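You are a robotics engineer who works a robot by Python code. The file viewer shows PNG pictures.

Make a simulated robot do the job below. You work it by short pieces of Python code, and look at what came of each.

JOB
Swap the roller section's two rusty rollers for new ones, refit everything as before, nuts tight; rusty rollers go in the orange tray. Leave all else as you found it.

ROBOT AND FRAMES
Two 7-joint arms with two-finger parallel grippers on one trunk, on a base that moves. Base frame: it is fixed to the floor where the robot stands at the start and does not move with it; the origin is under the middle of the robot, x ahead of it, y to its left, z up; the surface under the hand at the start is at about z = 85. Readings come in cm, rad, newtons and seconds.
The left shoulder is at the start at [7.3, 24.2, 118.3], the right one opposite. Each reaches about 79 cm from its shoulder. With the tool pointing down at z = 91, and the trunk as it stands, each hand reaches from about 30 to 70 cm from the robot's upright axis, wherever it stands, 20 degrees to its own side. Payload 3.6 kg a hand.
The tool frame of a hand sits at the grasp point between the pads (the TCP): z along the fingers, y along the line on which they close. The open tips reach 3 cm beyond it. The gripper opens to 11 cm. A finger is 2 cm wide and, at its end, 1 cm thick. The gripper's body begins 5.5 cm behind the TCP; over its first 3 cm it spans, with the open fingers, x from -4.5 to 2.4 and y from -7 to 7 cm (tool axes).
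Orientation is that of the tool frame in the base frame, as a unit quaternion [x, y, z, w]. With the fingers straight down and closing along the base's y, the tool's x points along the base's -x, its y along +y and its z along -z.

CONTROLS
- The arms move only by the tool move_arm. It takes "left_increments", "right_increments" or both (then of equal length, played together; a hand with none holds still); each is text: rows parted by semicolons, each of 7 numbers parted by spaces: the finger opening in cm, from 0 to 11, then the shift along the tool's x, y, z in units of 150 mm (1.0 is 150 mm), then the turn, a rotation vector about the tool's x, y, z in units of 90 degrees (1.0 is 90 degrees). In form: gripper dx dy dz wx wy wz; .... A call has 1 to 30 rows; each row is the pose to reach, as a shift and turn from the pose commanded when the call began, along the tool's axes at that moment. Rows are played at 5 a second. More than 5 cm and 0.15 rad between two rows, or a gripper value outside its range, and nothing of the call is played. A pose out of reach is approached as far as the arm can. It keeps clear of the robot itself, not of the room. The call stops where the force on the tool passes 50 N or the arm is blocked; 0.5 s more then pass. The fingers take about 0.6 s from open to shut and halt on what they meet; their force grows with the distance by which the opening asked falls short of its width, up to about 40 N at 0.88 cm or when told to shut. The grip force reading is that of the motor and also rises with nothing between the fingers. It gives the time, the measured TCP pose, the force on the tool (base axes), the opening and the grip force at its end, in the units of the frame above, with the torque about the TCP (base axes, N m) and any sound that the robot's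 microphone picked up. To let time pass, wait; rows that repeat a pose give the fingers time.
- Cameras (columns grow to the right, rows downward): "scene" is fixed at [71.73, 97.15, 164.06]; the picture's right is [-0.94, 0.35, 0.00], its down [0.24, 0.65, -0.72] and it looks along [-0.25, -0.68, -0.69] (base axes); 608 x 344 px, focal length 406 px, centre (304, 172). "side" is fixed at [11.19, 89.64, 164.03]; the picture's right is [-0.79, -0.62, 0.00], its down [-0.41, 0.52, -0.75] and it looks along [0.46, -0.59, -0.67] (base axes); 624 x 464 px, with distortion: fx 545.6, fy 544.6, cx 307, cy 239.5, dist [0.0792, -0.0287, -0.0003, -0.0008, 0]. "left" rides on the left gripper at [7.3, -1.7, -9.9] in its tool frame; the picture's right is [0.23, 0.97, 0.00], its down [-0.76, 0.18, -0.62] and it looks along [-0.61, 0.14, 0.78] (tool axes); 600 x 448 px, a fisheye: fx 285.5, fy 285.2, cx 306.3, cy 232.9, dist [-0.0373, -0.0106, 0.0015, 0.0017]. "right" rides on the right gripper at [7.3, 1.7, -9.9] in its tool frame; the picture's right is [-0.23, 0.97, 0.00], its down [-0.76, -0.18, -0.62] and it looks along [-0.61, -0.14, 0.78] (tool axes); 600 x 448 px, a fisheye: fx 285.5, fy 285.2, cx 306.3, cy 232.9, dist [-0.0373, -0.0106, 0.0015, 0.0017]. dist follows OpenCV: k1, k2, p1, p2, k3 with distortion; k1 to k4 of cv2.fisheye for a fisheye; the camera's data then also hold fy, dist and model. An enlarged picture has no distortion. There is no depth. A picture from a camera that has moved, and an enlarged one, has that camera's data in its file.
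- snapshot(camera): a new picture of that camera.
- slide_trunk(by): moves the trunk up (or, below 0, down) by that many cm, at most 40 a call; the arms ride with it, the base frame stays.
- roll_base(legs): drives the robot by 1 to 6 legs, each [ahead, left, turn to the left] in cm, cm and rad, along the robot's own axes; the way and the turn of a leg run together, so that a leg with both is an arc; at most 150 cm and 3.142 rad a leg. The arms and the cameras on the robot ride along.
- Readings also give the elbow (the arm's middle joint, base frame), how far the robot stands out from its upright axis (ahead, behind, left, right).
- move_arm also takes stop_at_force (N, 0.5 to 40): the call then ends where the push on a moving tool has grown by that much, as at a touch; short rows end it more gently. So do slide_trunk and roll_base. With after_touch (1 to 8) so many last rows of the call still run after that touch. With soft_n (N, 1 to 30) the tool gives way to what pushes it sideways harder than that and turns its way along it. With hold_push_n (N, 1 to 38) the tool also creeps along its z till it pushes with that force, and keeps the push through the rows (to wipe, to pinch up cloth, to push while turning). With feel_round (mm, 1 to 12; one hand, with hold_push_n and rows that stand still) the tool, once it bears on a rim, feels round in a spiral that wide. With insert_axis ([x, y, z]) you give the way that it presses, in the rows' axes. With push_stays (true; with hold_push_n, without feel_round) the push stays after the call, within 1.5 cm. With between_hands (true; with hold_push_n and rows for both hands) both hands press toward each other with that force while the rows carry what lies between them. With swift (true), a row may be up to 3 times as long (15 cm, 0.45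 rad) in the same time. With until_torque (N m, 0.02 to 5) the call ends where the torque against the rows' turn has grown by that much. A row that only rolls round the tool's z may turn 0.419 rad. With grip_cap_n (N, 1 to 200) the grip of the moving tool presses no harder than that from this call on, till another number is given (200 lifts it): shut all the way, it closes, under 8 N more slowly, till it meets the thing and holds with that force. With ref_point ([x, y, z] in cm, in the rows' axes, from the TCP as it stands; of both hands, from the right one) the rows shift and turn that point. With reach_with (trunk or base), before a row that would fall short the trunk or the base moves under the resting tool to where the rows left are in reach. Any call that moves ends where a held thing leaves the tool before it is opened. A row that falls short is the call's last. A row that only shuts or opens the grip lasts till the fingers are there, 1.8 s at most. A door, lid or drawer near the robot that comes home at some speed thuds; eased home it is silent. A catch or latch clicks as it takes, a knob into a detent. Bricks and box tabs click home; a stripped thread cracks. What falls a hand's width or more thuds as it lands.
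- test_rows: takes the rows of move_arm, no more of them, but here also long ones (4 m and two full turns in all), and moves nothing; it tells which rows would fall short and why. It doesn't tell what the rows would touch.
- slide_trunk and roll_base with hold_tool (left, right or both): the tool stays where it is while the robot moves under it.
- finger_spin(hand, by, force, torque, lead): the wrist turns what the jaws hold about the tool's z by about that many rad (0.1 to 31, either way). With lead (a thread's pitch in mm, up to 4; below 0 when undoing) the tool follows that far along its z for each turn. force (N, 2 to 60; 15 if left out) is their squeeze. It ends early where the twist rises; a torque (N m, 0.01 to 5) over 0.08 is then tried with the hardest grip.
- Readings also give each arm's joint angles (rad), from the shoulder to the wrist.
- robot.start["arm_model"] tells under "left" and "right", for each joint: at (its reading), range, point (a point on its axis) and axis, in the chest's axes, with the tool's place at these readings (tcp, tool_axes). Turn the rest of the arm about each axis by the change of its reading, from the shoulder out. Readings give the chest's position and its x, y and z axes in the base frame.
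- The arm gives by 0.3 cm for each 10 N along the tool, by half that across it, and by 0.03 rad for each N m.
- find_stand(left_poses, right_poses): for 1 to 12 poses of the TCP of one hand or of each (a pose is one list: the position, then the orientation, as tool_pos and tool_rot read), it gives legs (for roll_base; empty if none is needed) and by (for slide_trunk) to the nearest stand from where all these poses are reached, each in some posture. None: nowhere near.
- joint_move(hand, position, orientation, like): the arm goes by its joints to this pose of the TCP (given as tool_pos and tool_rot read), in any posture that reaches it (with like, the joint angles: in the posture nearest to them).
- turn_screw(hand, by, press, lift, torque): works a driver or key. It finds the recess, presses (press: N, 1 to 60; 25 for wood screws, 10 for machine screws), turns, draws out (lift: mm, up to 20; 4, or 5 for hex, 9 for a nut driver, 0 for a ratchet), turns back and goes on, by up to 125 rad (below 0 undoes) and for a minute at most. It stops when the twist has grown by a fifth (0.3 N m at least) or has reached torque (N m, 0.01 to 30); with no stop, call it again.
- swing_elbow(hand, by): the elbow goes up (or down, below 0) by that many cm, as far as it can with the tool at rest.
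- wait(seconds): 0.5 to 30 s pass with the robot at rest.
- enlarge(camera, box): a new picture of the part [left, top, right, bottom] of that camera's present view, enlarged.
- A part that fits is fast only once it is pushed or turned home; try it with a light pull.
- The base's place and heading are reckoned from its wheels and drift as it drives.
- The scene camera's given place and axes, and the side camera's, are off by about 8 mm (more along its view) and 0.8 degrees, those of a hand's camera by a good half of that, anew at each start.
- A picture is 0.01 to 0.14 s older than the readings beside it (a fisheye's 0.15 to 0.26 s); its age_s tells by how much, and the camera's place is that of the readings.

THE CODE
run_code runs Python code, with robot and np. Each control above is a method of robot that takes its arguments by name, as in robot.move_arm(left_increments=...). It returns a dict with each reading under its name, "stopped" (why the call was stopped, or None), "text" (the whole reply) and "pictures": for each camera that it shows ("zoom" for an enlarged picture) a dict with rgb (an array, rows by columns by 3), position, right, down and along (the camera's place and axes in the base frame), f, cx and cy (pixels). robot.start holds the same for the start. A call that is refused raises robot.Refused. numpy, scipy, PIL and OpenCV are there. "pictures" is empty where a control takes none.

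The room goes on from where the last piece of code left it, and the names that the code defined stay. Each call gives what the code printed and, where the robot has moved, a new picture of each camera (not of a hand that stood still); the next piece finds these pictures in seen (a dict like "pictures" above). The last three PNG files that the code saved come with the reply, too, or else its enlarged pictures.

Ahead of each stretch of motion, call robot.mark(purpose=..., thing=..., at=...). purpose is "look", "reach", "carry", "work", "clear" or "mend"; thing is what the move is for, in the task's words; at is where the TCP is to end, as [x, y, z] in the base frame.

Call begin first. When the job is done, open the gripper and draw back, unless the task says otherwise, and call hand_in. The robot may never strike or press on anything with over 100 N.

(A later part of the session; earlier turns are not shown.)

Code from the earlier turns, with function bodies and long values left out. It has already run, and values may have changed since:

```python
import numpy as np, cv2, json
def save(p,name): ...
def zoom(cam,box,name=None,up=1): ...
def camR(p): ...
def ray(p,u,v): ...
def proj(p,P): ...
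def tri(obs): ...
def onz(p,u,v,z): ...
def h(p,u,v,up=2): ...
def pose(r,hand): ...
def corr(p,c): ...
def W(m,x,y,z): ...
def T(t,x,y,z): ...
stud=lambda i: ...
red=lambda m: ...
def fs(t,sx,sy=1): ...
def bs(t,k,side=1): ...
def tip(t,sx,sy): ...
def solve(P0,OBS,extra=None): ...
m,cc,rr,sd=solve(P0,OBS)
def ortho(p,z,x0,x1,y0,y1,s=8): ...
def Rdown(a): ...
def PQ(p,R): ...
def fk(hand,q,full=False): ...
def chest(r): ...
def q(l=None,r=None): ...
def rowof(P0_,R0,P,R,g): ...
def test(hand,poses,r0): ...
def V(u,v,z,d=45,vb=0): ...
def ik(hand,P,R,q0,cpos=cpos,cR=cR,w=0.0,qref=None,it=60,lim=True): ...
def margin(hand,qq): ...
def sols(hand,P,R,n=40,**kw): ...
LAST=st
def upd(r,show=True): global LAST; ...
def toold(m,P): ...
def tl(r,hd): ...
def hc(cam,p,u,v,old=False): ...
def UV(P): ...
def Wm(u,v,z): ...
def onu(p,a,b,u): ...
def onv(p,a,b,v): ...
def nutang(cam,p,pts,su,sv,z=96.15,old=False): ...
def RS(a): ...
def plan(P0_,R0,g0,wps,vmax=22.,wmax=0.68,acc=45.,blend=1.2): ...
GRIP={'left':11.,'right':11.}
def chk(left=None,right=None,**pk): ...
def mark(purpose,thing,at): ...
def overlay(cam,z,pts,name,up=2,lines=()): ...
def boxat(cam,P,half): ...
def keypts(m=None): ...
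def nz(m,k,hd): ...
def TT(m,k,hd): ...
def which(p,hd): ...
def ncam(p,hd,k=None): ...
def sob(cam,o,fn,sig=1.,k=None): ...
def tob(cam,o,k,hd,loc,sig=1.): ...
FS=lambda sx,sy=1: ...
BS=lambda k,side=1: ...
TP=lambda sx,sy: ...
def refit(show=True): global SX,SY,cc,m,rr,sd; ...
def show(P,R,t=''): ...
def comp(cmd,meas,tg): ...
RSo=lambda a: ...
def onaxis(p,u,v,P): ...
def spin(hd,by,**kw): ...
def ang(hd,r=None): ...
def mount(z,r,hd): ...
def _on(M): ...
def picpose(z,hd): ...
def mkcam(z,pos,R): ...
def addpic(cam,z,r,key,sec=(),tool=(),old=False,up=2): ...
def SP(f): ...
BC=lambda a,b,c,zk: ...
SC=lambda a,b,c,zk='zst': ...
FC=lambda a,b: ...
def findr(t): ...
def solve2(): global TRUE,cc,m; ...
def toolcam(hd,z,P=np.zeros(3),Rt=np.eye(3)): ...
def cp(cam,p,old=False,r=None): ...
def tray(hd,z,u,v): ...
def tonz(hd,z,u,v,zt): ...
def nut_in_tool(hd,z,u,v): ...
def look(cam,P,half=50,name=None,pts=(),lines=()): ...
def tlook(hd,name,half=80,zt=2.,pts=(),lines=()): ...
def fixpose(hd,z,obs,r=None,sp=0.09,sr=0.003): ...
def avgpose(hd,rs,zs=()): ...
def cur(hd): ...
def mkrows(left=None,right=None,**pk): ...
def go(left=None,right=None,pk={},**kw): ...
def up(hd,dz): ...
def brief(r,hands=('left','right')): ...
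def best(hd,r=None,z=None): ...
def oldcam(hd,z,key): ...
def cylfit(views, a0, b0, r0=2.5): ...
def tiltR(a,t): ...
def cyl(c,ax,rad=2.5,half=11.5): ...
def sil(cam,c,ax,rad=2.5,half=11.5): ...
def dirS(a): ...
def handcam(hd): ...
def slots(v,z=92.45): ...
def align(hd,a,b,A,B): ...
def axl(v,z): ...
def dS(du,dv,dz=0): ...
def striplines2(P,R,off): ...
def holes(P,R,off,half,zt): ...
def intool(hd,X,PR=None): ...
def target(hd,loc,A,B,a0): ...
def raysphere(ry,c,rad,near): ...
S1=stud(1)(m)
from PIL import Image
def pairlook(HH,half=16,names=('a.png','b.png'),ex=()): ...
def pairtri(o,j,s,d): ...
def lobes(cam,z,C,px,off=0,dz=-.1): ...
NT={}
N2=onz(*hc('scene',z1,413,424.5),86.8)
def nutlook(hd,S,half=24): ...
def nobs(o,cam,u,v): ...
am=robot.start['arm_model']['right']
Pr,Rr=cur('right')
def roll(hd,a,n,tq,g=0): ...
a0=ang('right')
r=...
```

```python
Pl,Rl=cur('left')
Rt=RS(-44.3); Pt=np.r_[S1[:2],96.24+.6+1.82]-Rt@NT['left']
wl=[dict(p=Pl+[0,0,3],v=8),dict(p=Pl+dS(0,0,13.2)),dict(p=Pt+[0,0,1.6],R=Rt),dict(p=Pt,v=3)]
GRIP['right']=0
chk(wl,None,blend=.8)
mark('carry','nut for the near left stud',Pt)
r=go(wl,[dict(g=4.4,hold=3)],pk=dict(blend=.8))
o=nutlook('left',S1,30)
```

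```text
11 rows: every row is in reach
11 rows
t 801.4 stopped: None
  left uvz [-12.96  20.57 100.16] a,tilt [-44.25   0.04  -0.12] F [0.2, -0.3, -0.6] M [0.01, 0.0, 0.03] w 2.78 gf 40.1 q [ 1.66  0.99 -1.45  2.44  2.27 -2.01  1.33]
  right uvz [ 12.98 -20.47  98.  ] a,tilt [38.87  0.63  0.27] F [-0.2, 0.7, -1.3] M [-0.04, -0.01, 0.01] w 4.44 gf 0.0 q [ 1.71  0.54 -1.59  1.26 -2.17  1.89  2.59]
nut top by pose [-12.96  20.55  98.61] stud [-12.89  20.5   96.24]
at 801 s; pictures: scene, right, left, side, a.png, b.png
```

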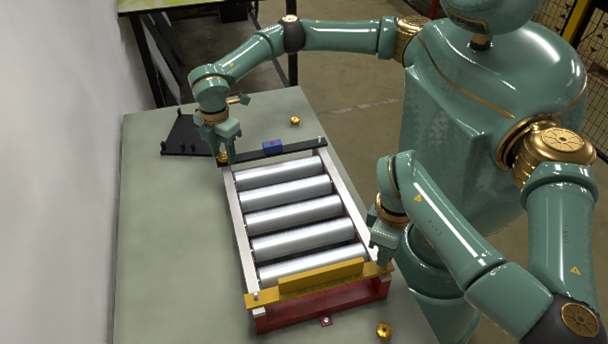

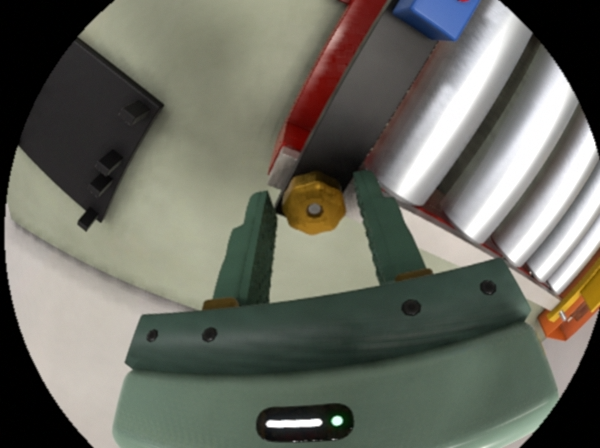

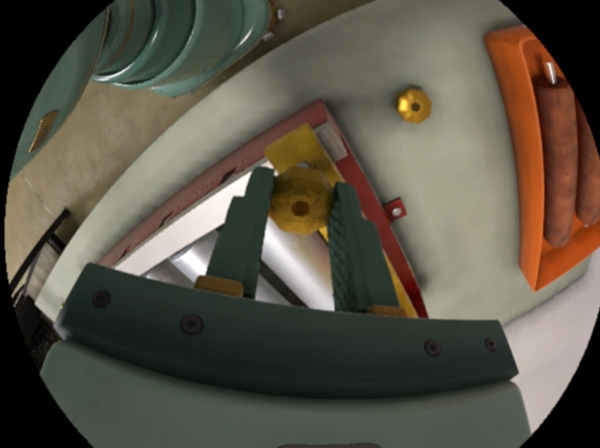

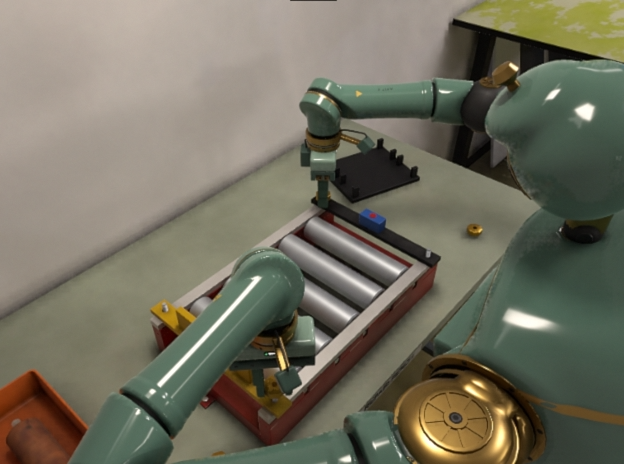

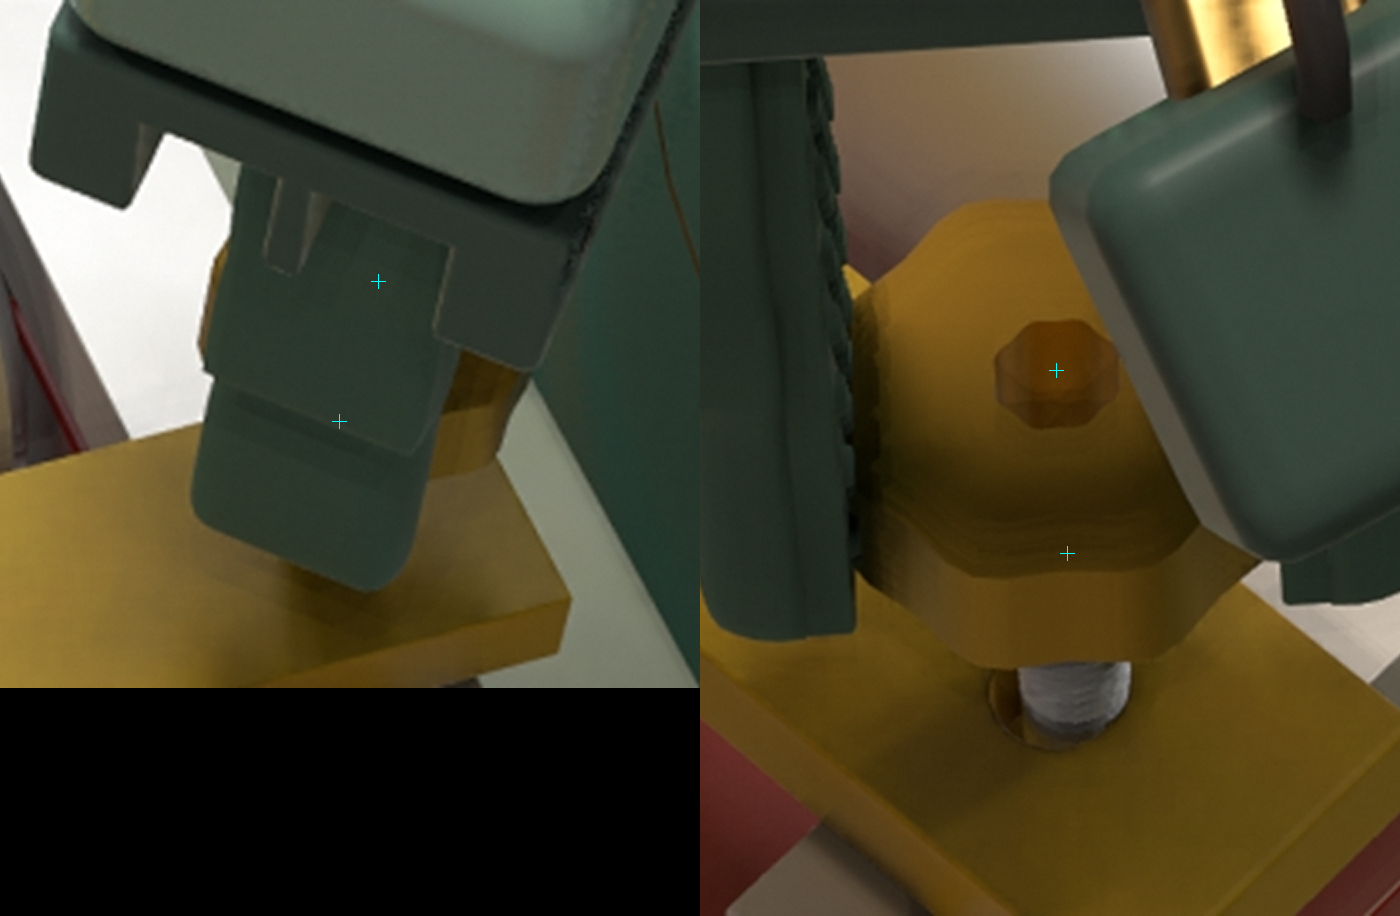

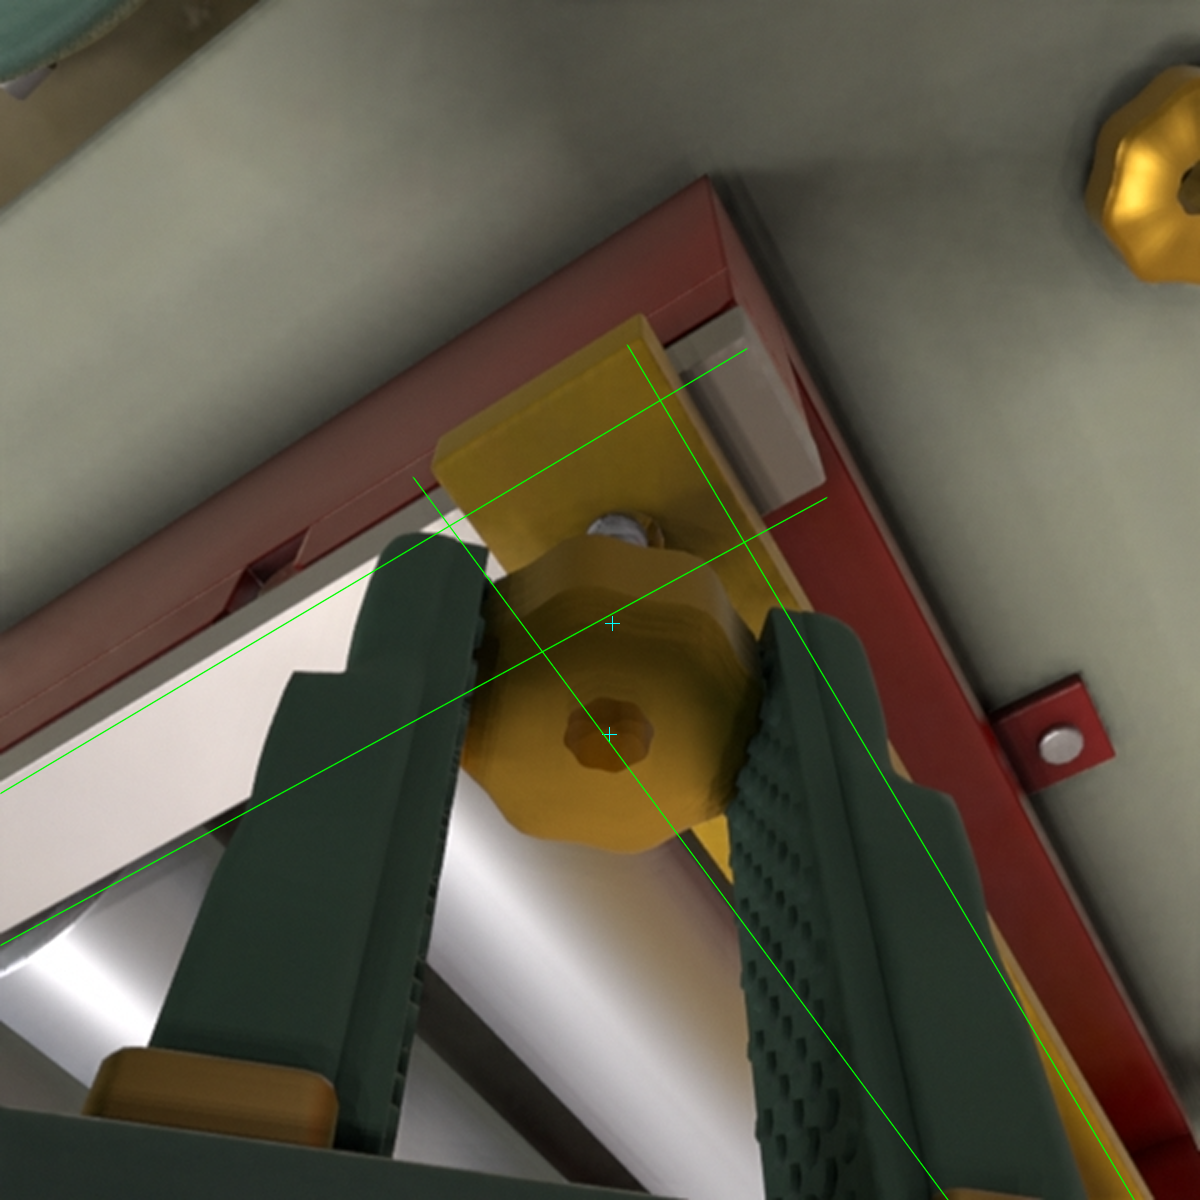

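```python
X=T(cur('left'),*NT['left']); print(UV(onz(*nobs(o,'side',1057,374),X[2])).round(2))
P,R=cur('left')
def nutlines(P,R,nt):
    th=np.radians(22.5+45*np.arange(9))
    return [np.array([P+R@(nt+[1.61*np.cos(t),1.61*np.sin(t),dz]) for t in th]) for dz in (.1,1.3)]
z1=look('scene',X-[0,0,1.2],24,'a.png',pts=[X,S1],lines=nutlines(P,R,NT['left']))
z2=look('side',X-[0,0,1.2],30,'b.png',pts=[X,S1],lines=nutlines(P,R,NT['left']))
z3=tlook('left','c.png',130,3.,pts=keypts()+[N2])
print(UV(pose(LAST,'left')[0]).round(2),UV(P).round(2), {k:round(float(m[k]),2) for k in ('fx','fy','zt','lug','zlug')})
```

```text
[-12.99  20.57  98.61]
[-12.92  20.55 100.16] [-12.96  20.57 100.16] {'fx': 14.09, 'fy': 22.98, 'zt': 84.97, 'lug': 24.22, 'zlug': 85.69}
at 801 s; pictures: a.png, b.png, c.png
```

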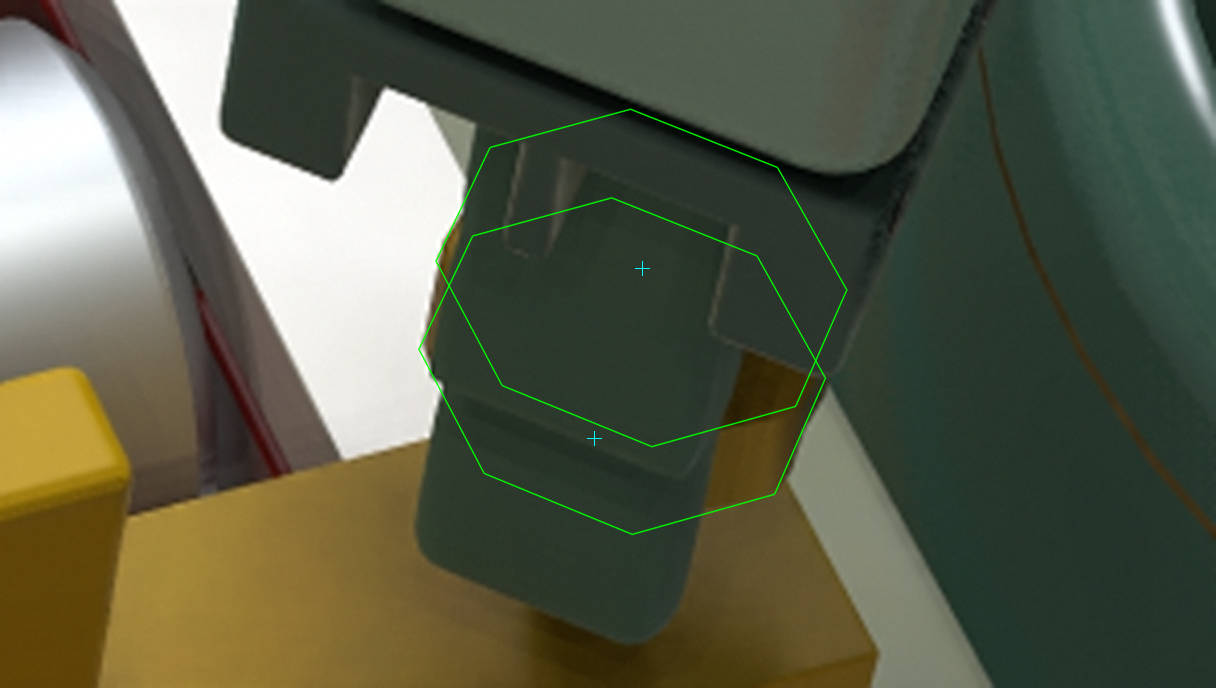

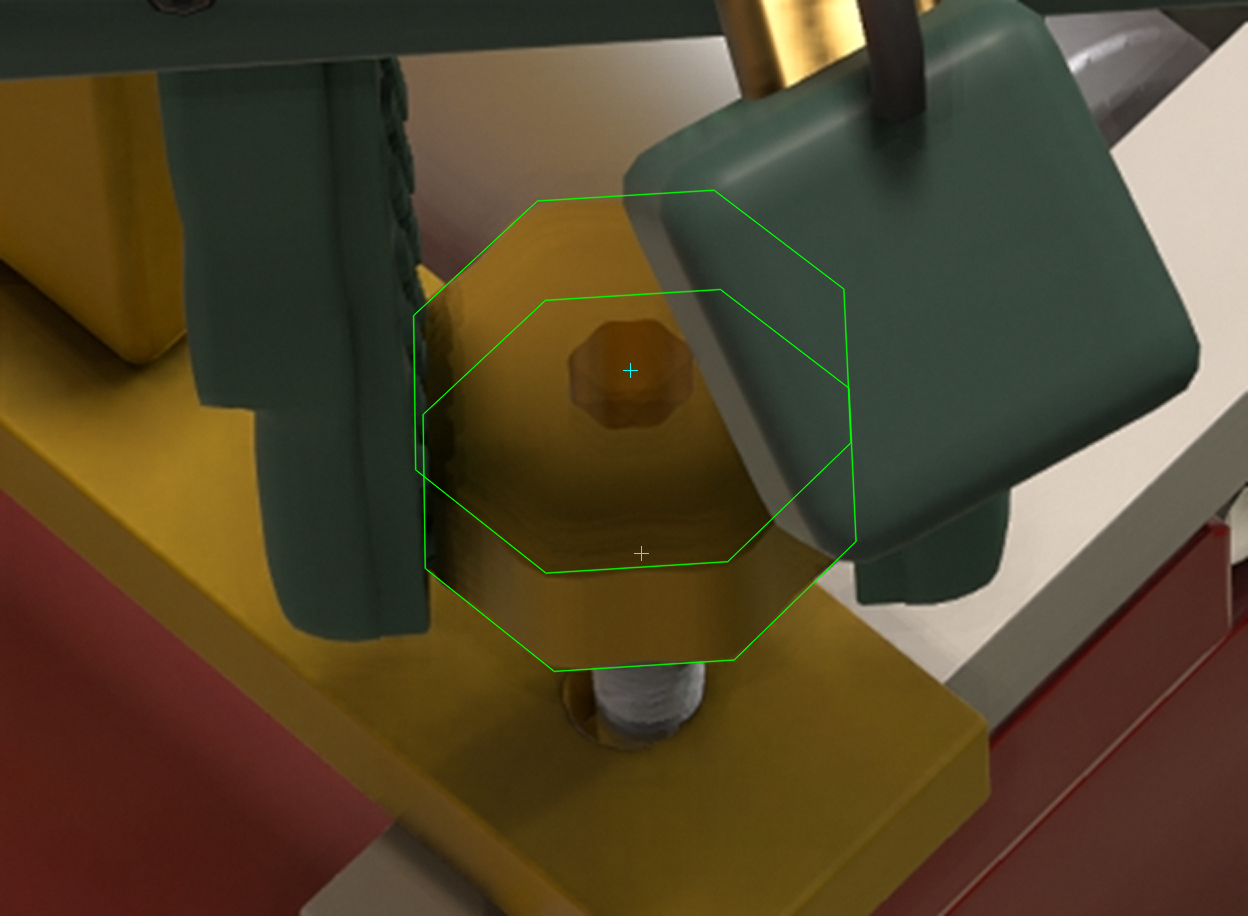

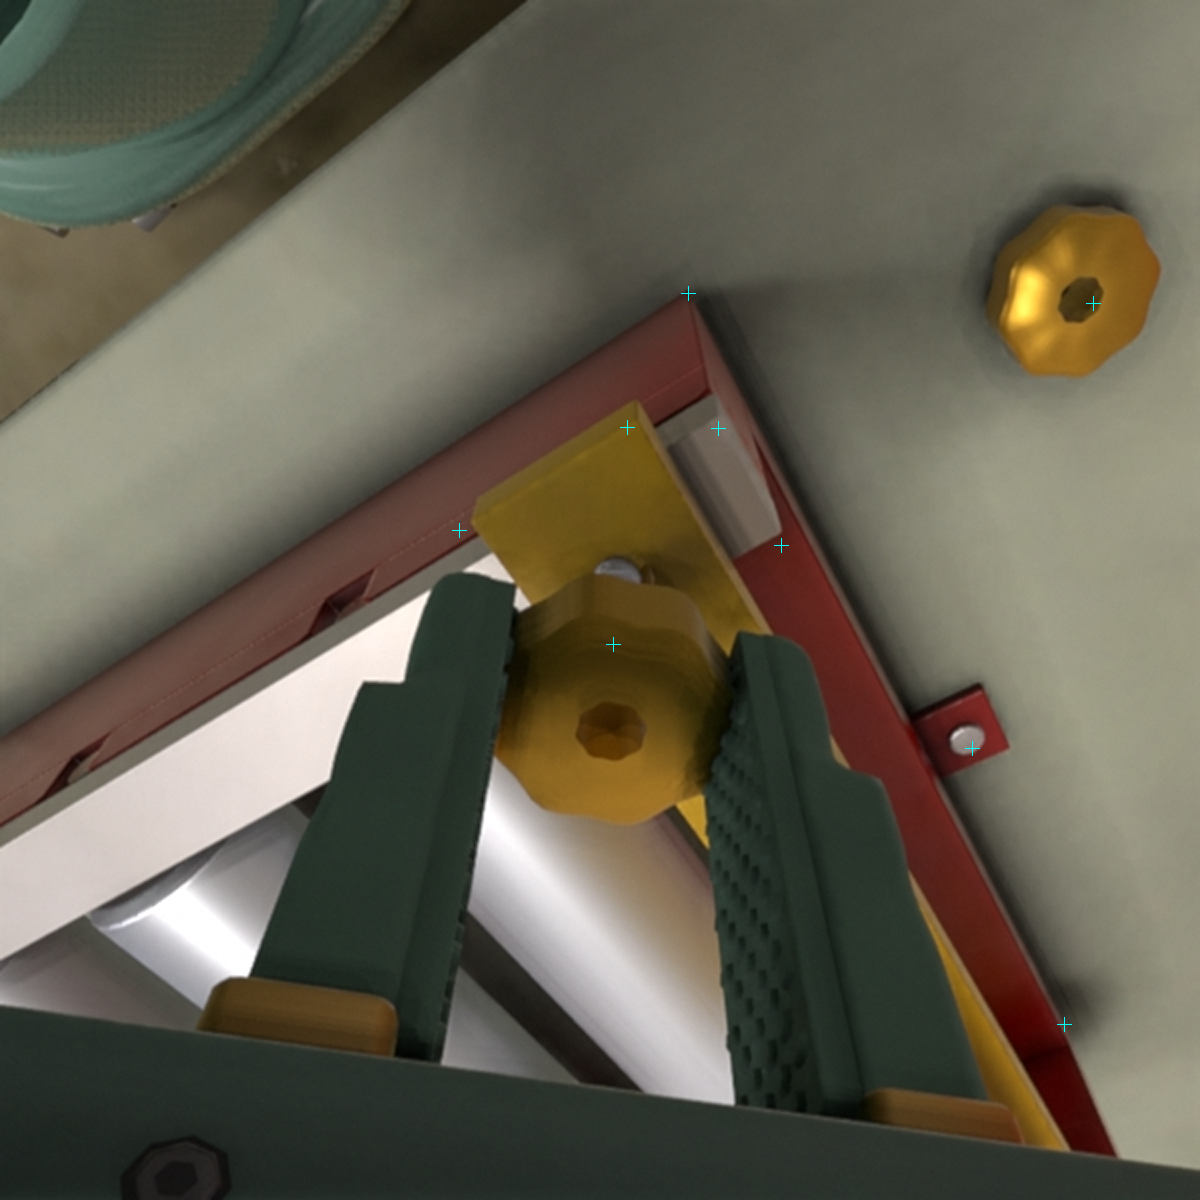

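```python
Pl,Rl=cur('left'); d=dS(.08,-.06,0)
mark('carry','nut for the near left stud',Pl+d+[0,0,-1.7])
r=go([dict(p=Pl+d+[0,0,-.25],v=.7),dict(p=Pl+d+[0,0,96.93-98.61-.25],v=1.2)],None,pk=dict(blend=0),stop_at_force=5)
o=nutlook('left',S1,30)
```

```text
10 rows
t 803.1 stopped: stopped in row 6 (left hand): the force on the tool changed by as much as was asked; the commanded pose now lies on the row's line, as far along as the tool got
  left uvz [-12.94  20.47  99.59] a,tilt [-44.19   0.14  -0.08] F [0.4, 3.2, 1.3] M [0.06, 0.0, 0.0] w 2.78 gf 39.7 q [ 1.64  0.99 -1.46  2.43  2.24 -2.    1.32]
  > stopped in row 6 (left hand): the force on the tool changed by as much as was asked; the commanded pose now lies on the row's line, as far along as the tool got
nut top by pose [-12.94  20.45  98.04] stud [-12.89  20.5   96.24]
at 803 s; pictures: scene, left, side, a.png, b.png
```

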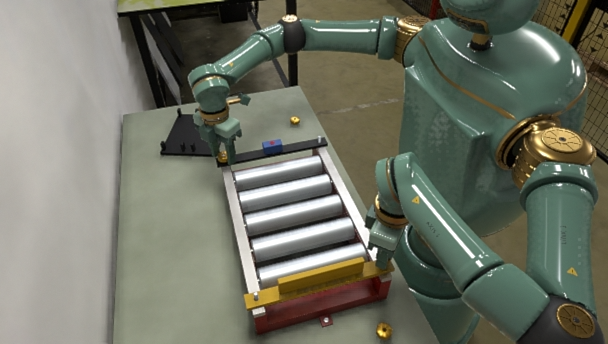

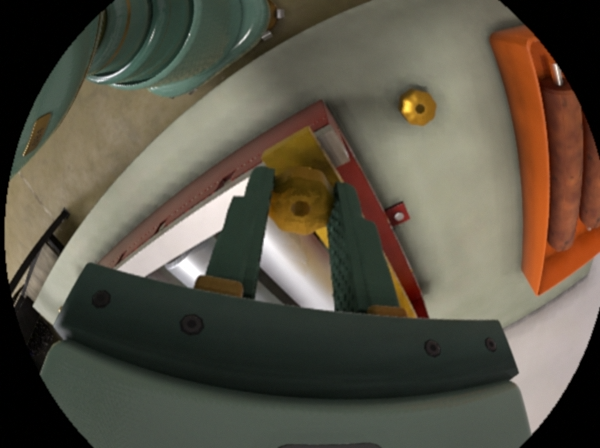

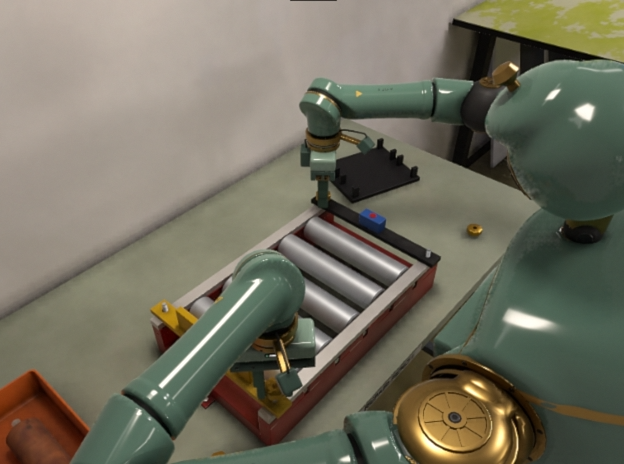

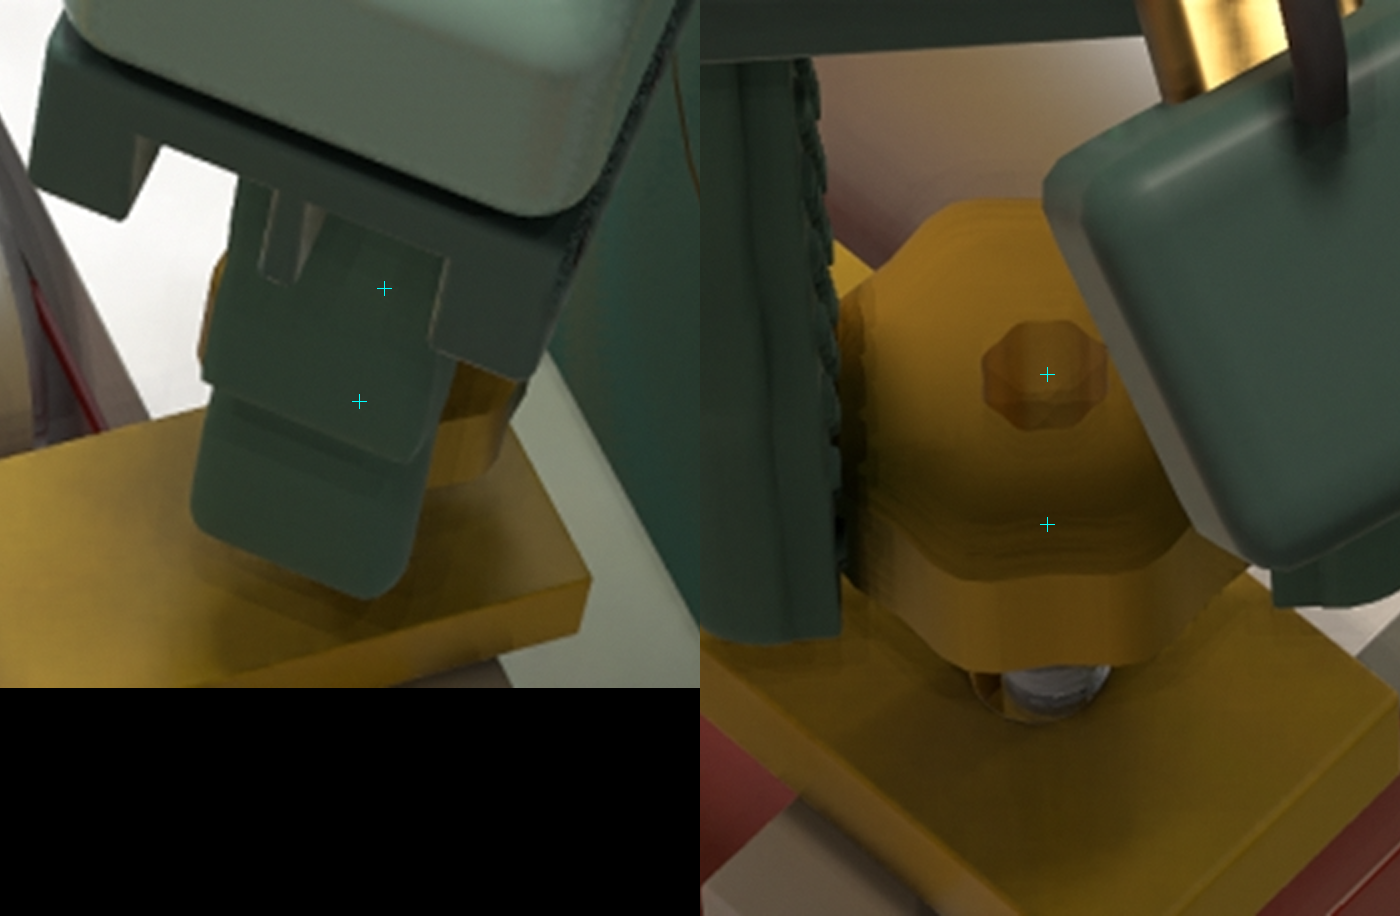

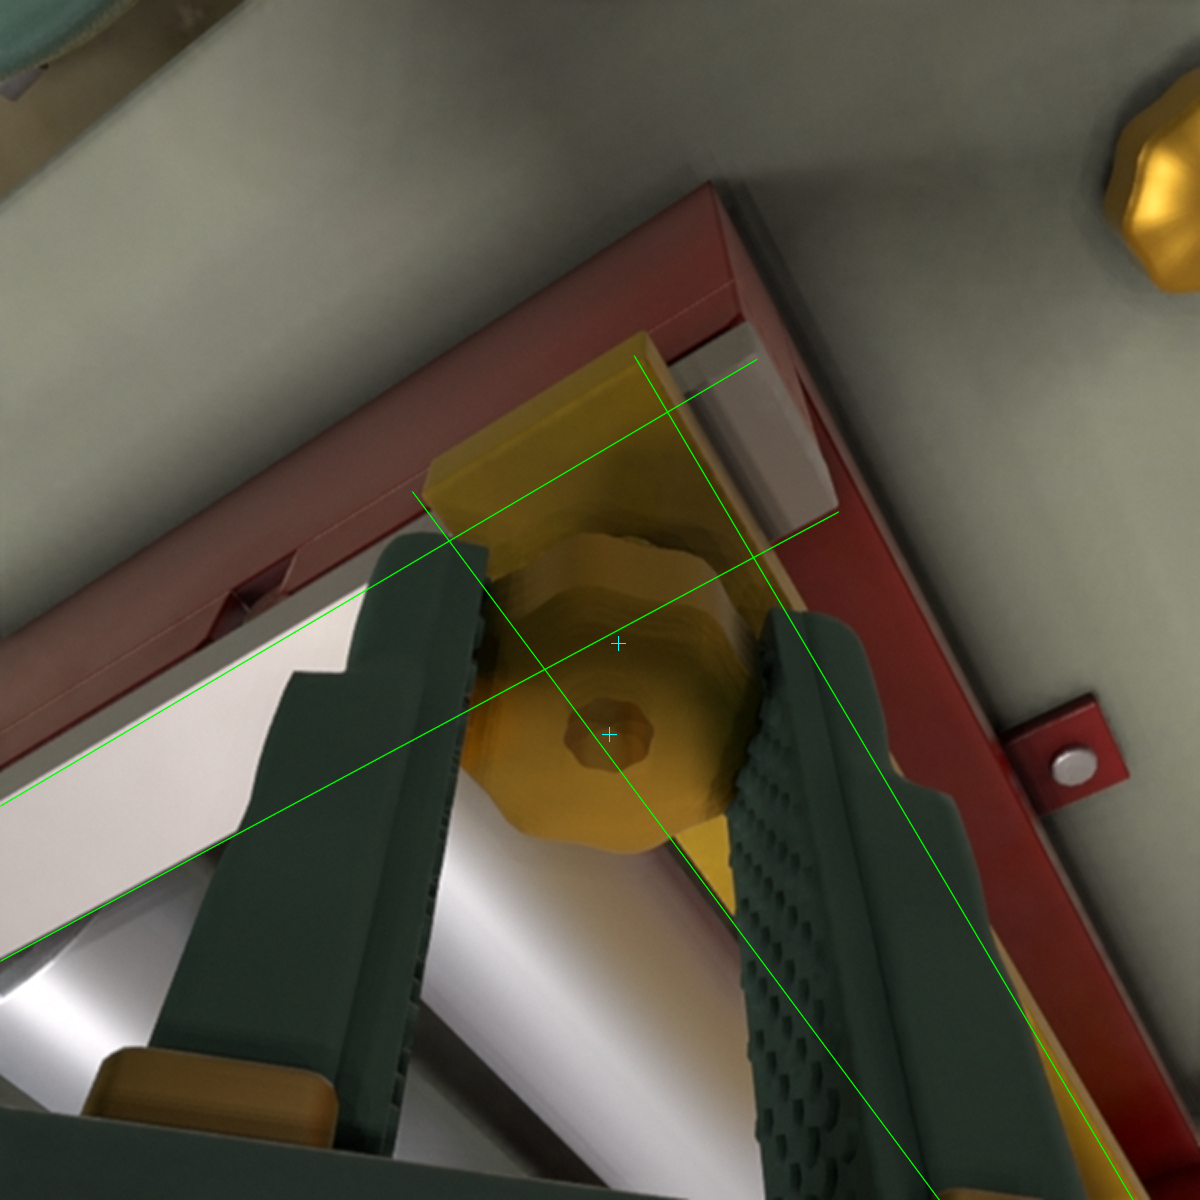

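```python
Pl,Rl=cur('left'); d=np.array([.01,.07,0])
r=go([dict(p=Pl+d+[0,0,-.08],v=.6),dict(p=Pl+d+[0,0,96.93-98.04-.25],v=1.2)],None,pk=dict(blend=0),stop_at_force=6)
o=nutlook('left',S1,30)
```

```text
7 rows
t 805.2 stopped: stopped in row 7 (left hand): the force on the tool changed by as much as was asked; the commanded pose now lies on the row's line, as far along as the tool got
  left uvz [-12.9   20.52  98.56] a,tilt [-44.19   0.12  -0.13] F [-1.2, -0.4, -0.7] M [-0.01, 0.0, 0.0] w 2.78 gf 40.2 q [ 1.6   0.99 -1.46  2.43  2.2  -1.99  1.31]
  > stopped in row 7 (left hand): the force on the tool changed by as much as was asked; the commanded pose now lies on the row's line, as far along as the tool got
nut top by pose [-12.9   20.5   97.01] stud [-12.89  20.5   96.24]
at 805 s; pictures: scene, left, side, a.png, b.png
```

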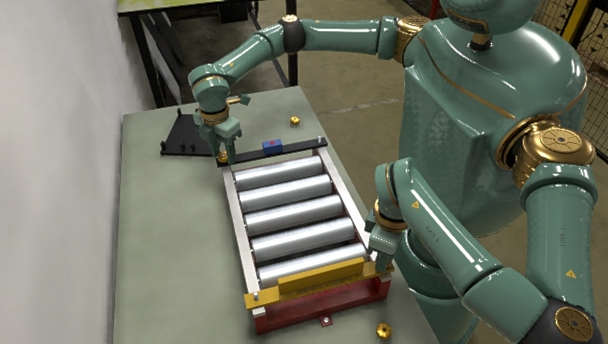

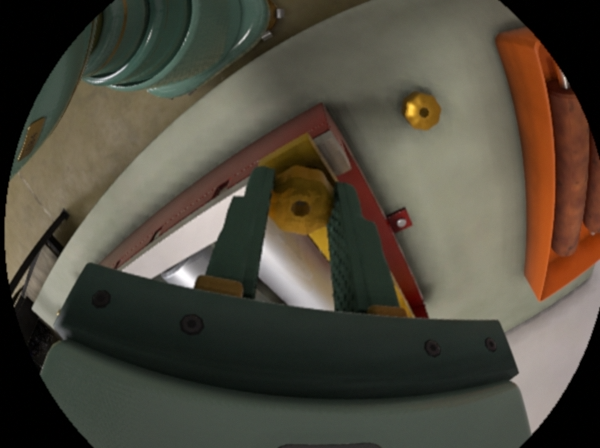

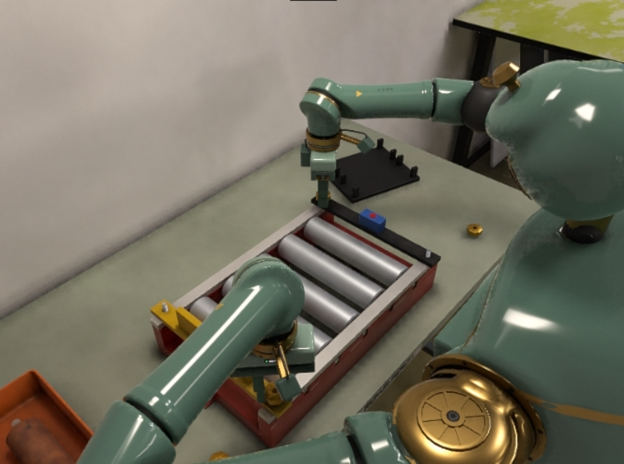

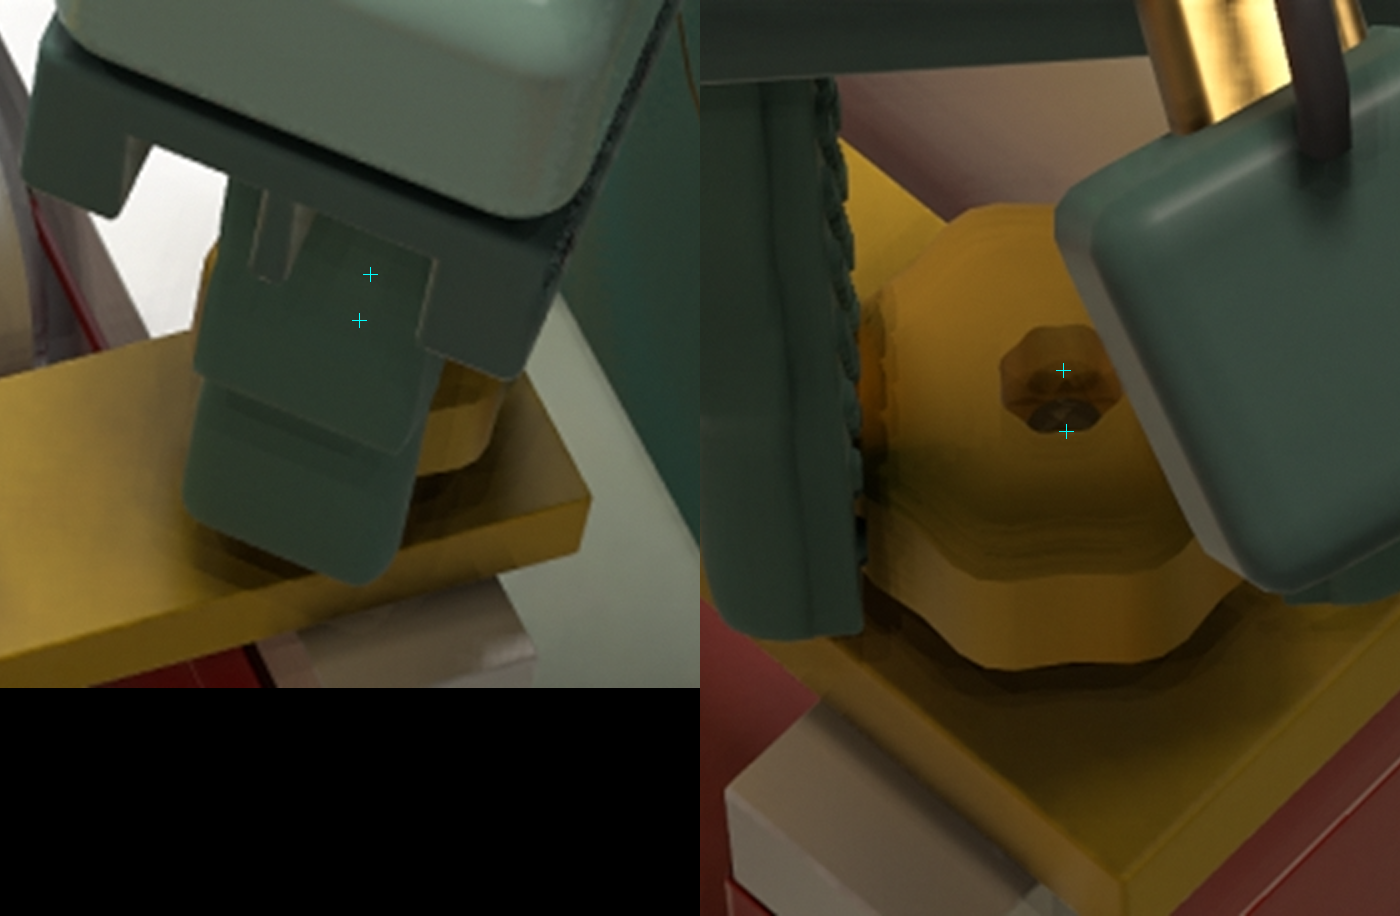

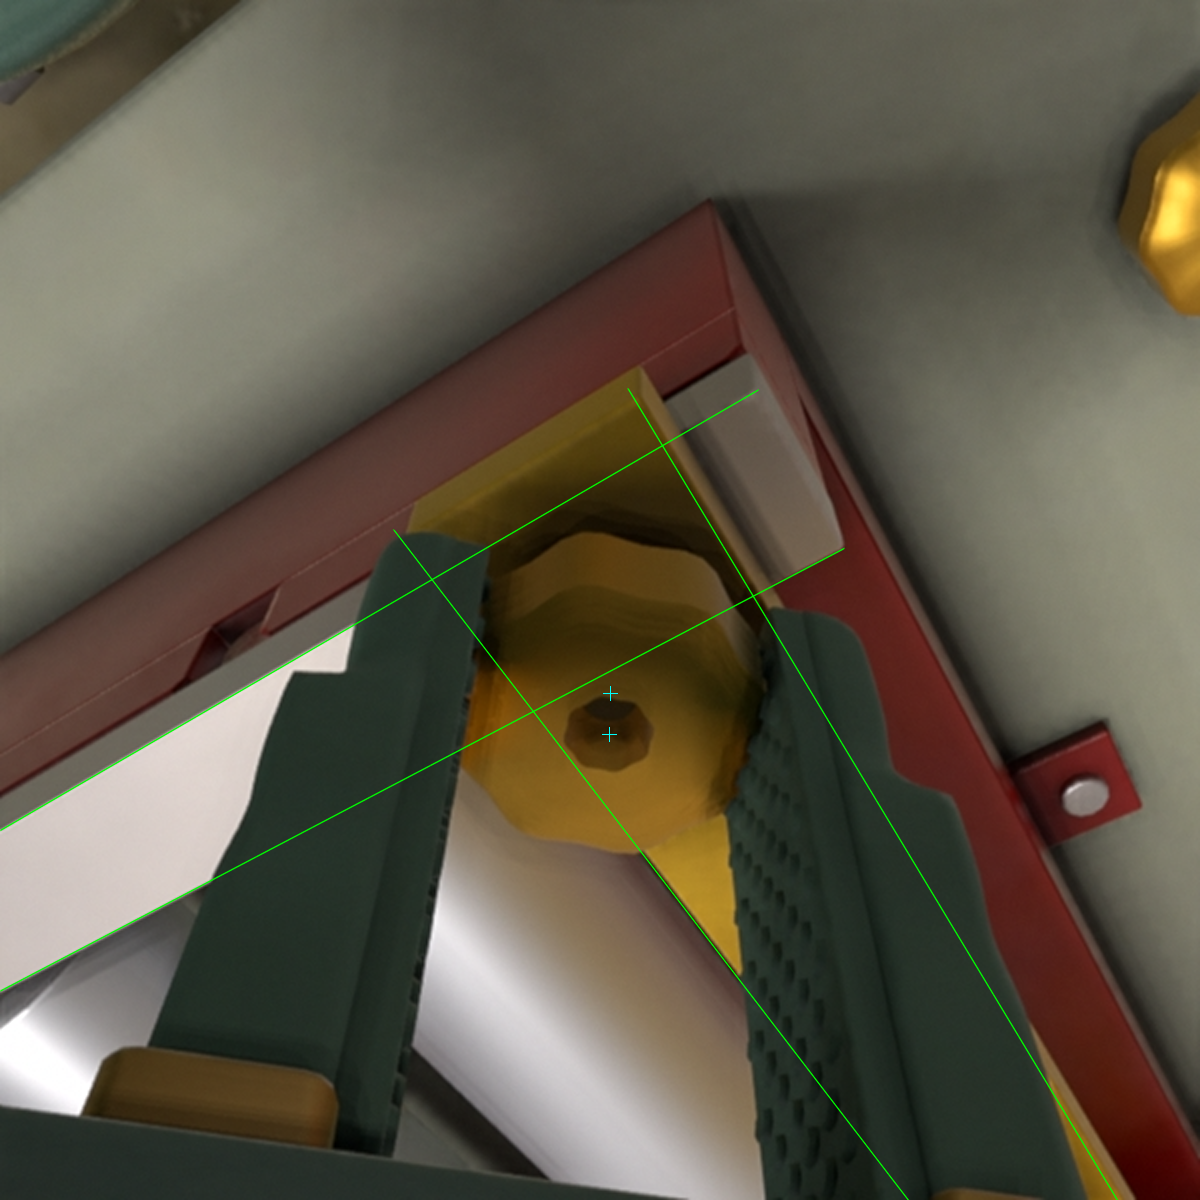

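```python
mark('work','nut on the near left stud',cur('left')[0]-[0,0,.5])
r=spin('left',31,force=15,lead=1.25,torque=0.7); print(r['text'][-350:])
def nutz(hd,S):
    o={}
    o['hand']=tlook(hd,'c.png',45,1.6,pts=[S])
    ims=[]
    for cam in ('scene','side'):
        o[cam]=look(cam,S,20,'_t.png',pts=[S,S+[0,0,.2]]); ims.append(Image.open('_t.png').copy())
    c=Image.new('RGB',(1400,916))
    c.paste(ims[0].crop((258,0,958,688)),(0,0)); c.paste(ims[1].crop((274,0,974,916)),(700,0)); c.save('a.png'); import os; os.remove('_t.png')
    return o
o=nutz('left',S1)
```

```text
t 866.2 stopped: None
  left uvz [-12.82  20.68  98.16] a,tilt [55.07 -0.48  0.09] F [0.5, -0.63, -0.14] M [0.01, 0.03, 0.01] w 4.43 gf 0.0 q [ 1.2   0.92 -1.04  2.43  2.34 -2.4  -3.01]
  > fingers rolled: 20.246
  > strokes: 7
wall 63
 1.258, -2.175, 1.89, 2.592]
right_elbow: [40.91, 1.47, 117.54]
trunk travel left (down, up): [-29.7, 46.6]
robot x, y, heading: [7.21, 40.65, -0.047]
stands out: [64.5, 28.5, 54.6, 44.2]
chest position: [12.7, 40.45, 118.45]
chest axes: [[0.9876, -0.0485, -0.1495], [0.0491, 0.9988, 0.0], [0.1494, -0.0073, 0.9888]]
fingers rolled: 20.246
strokes: 7
at 866 s; pictures: scene, left, side, c.png, a.png
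```

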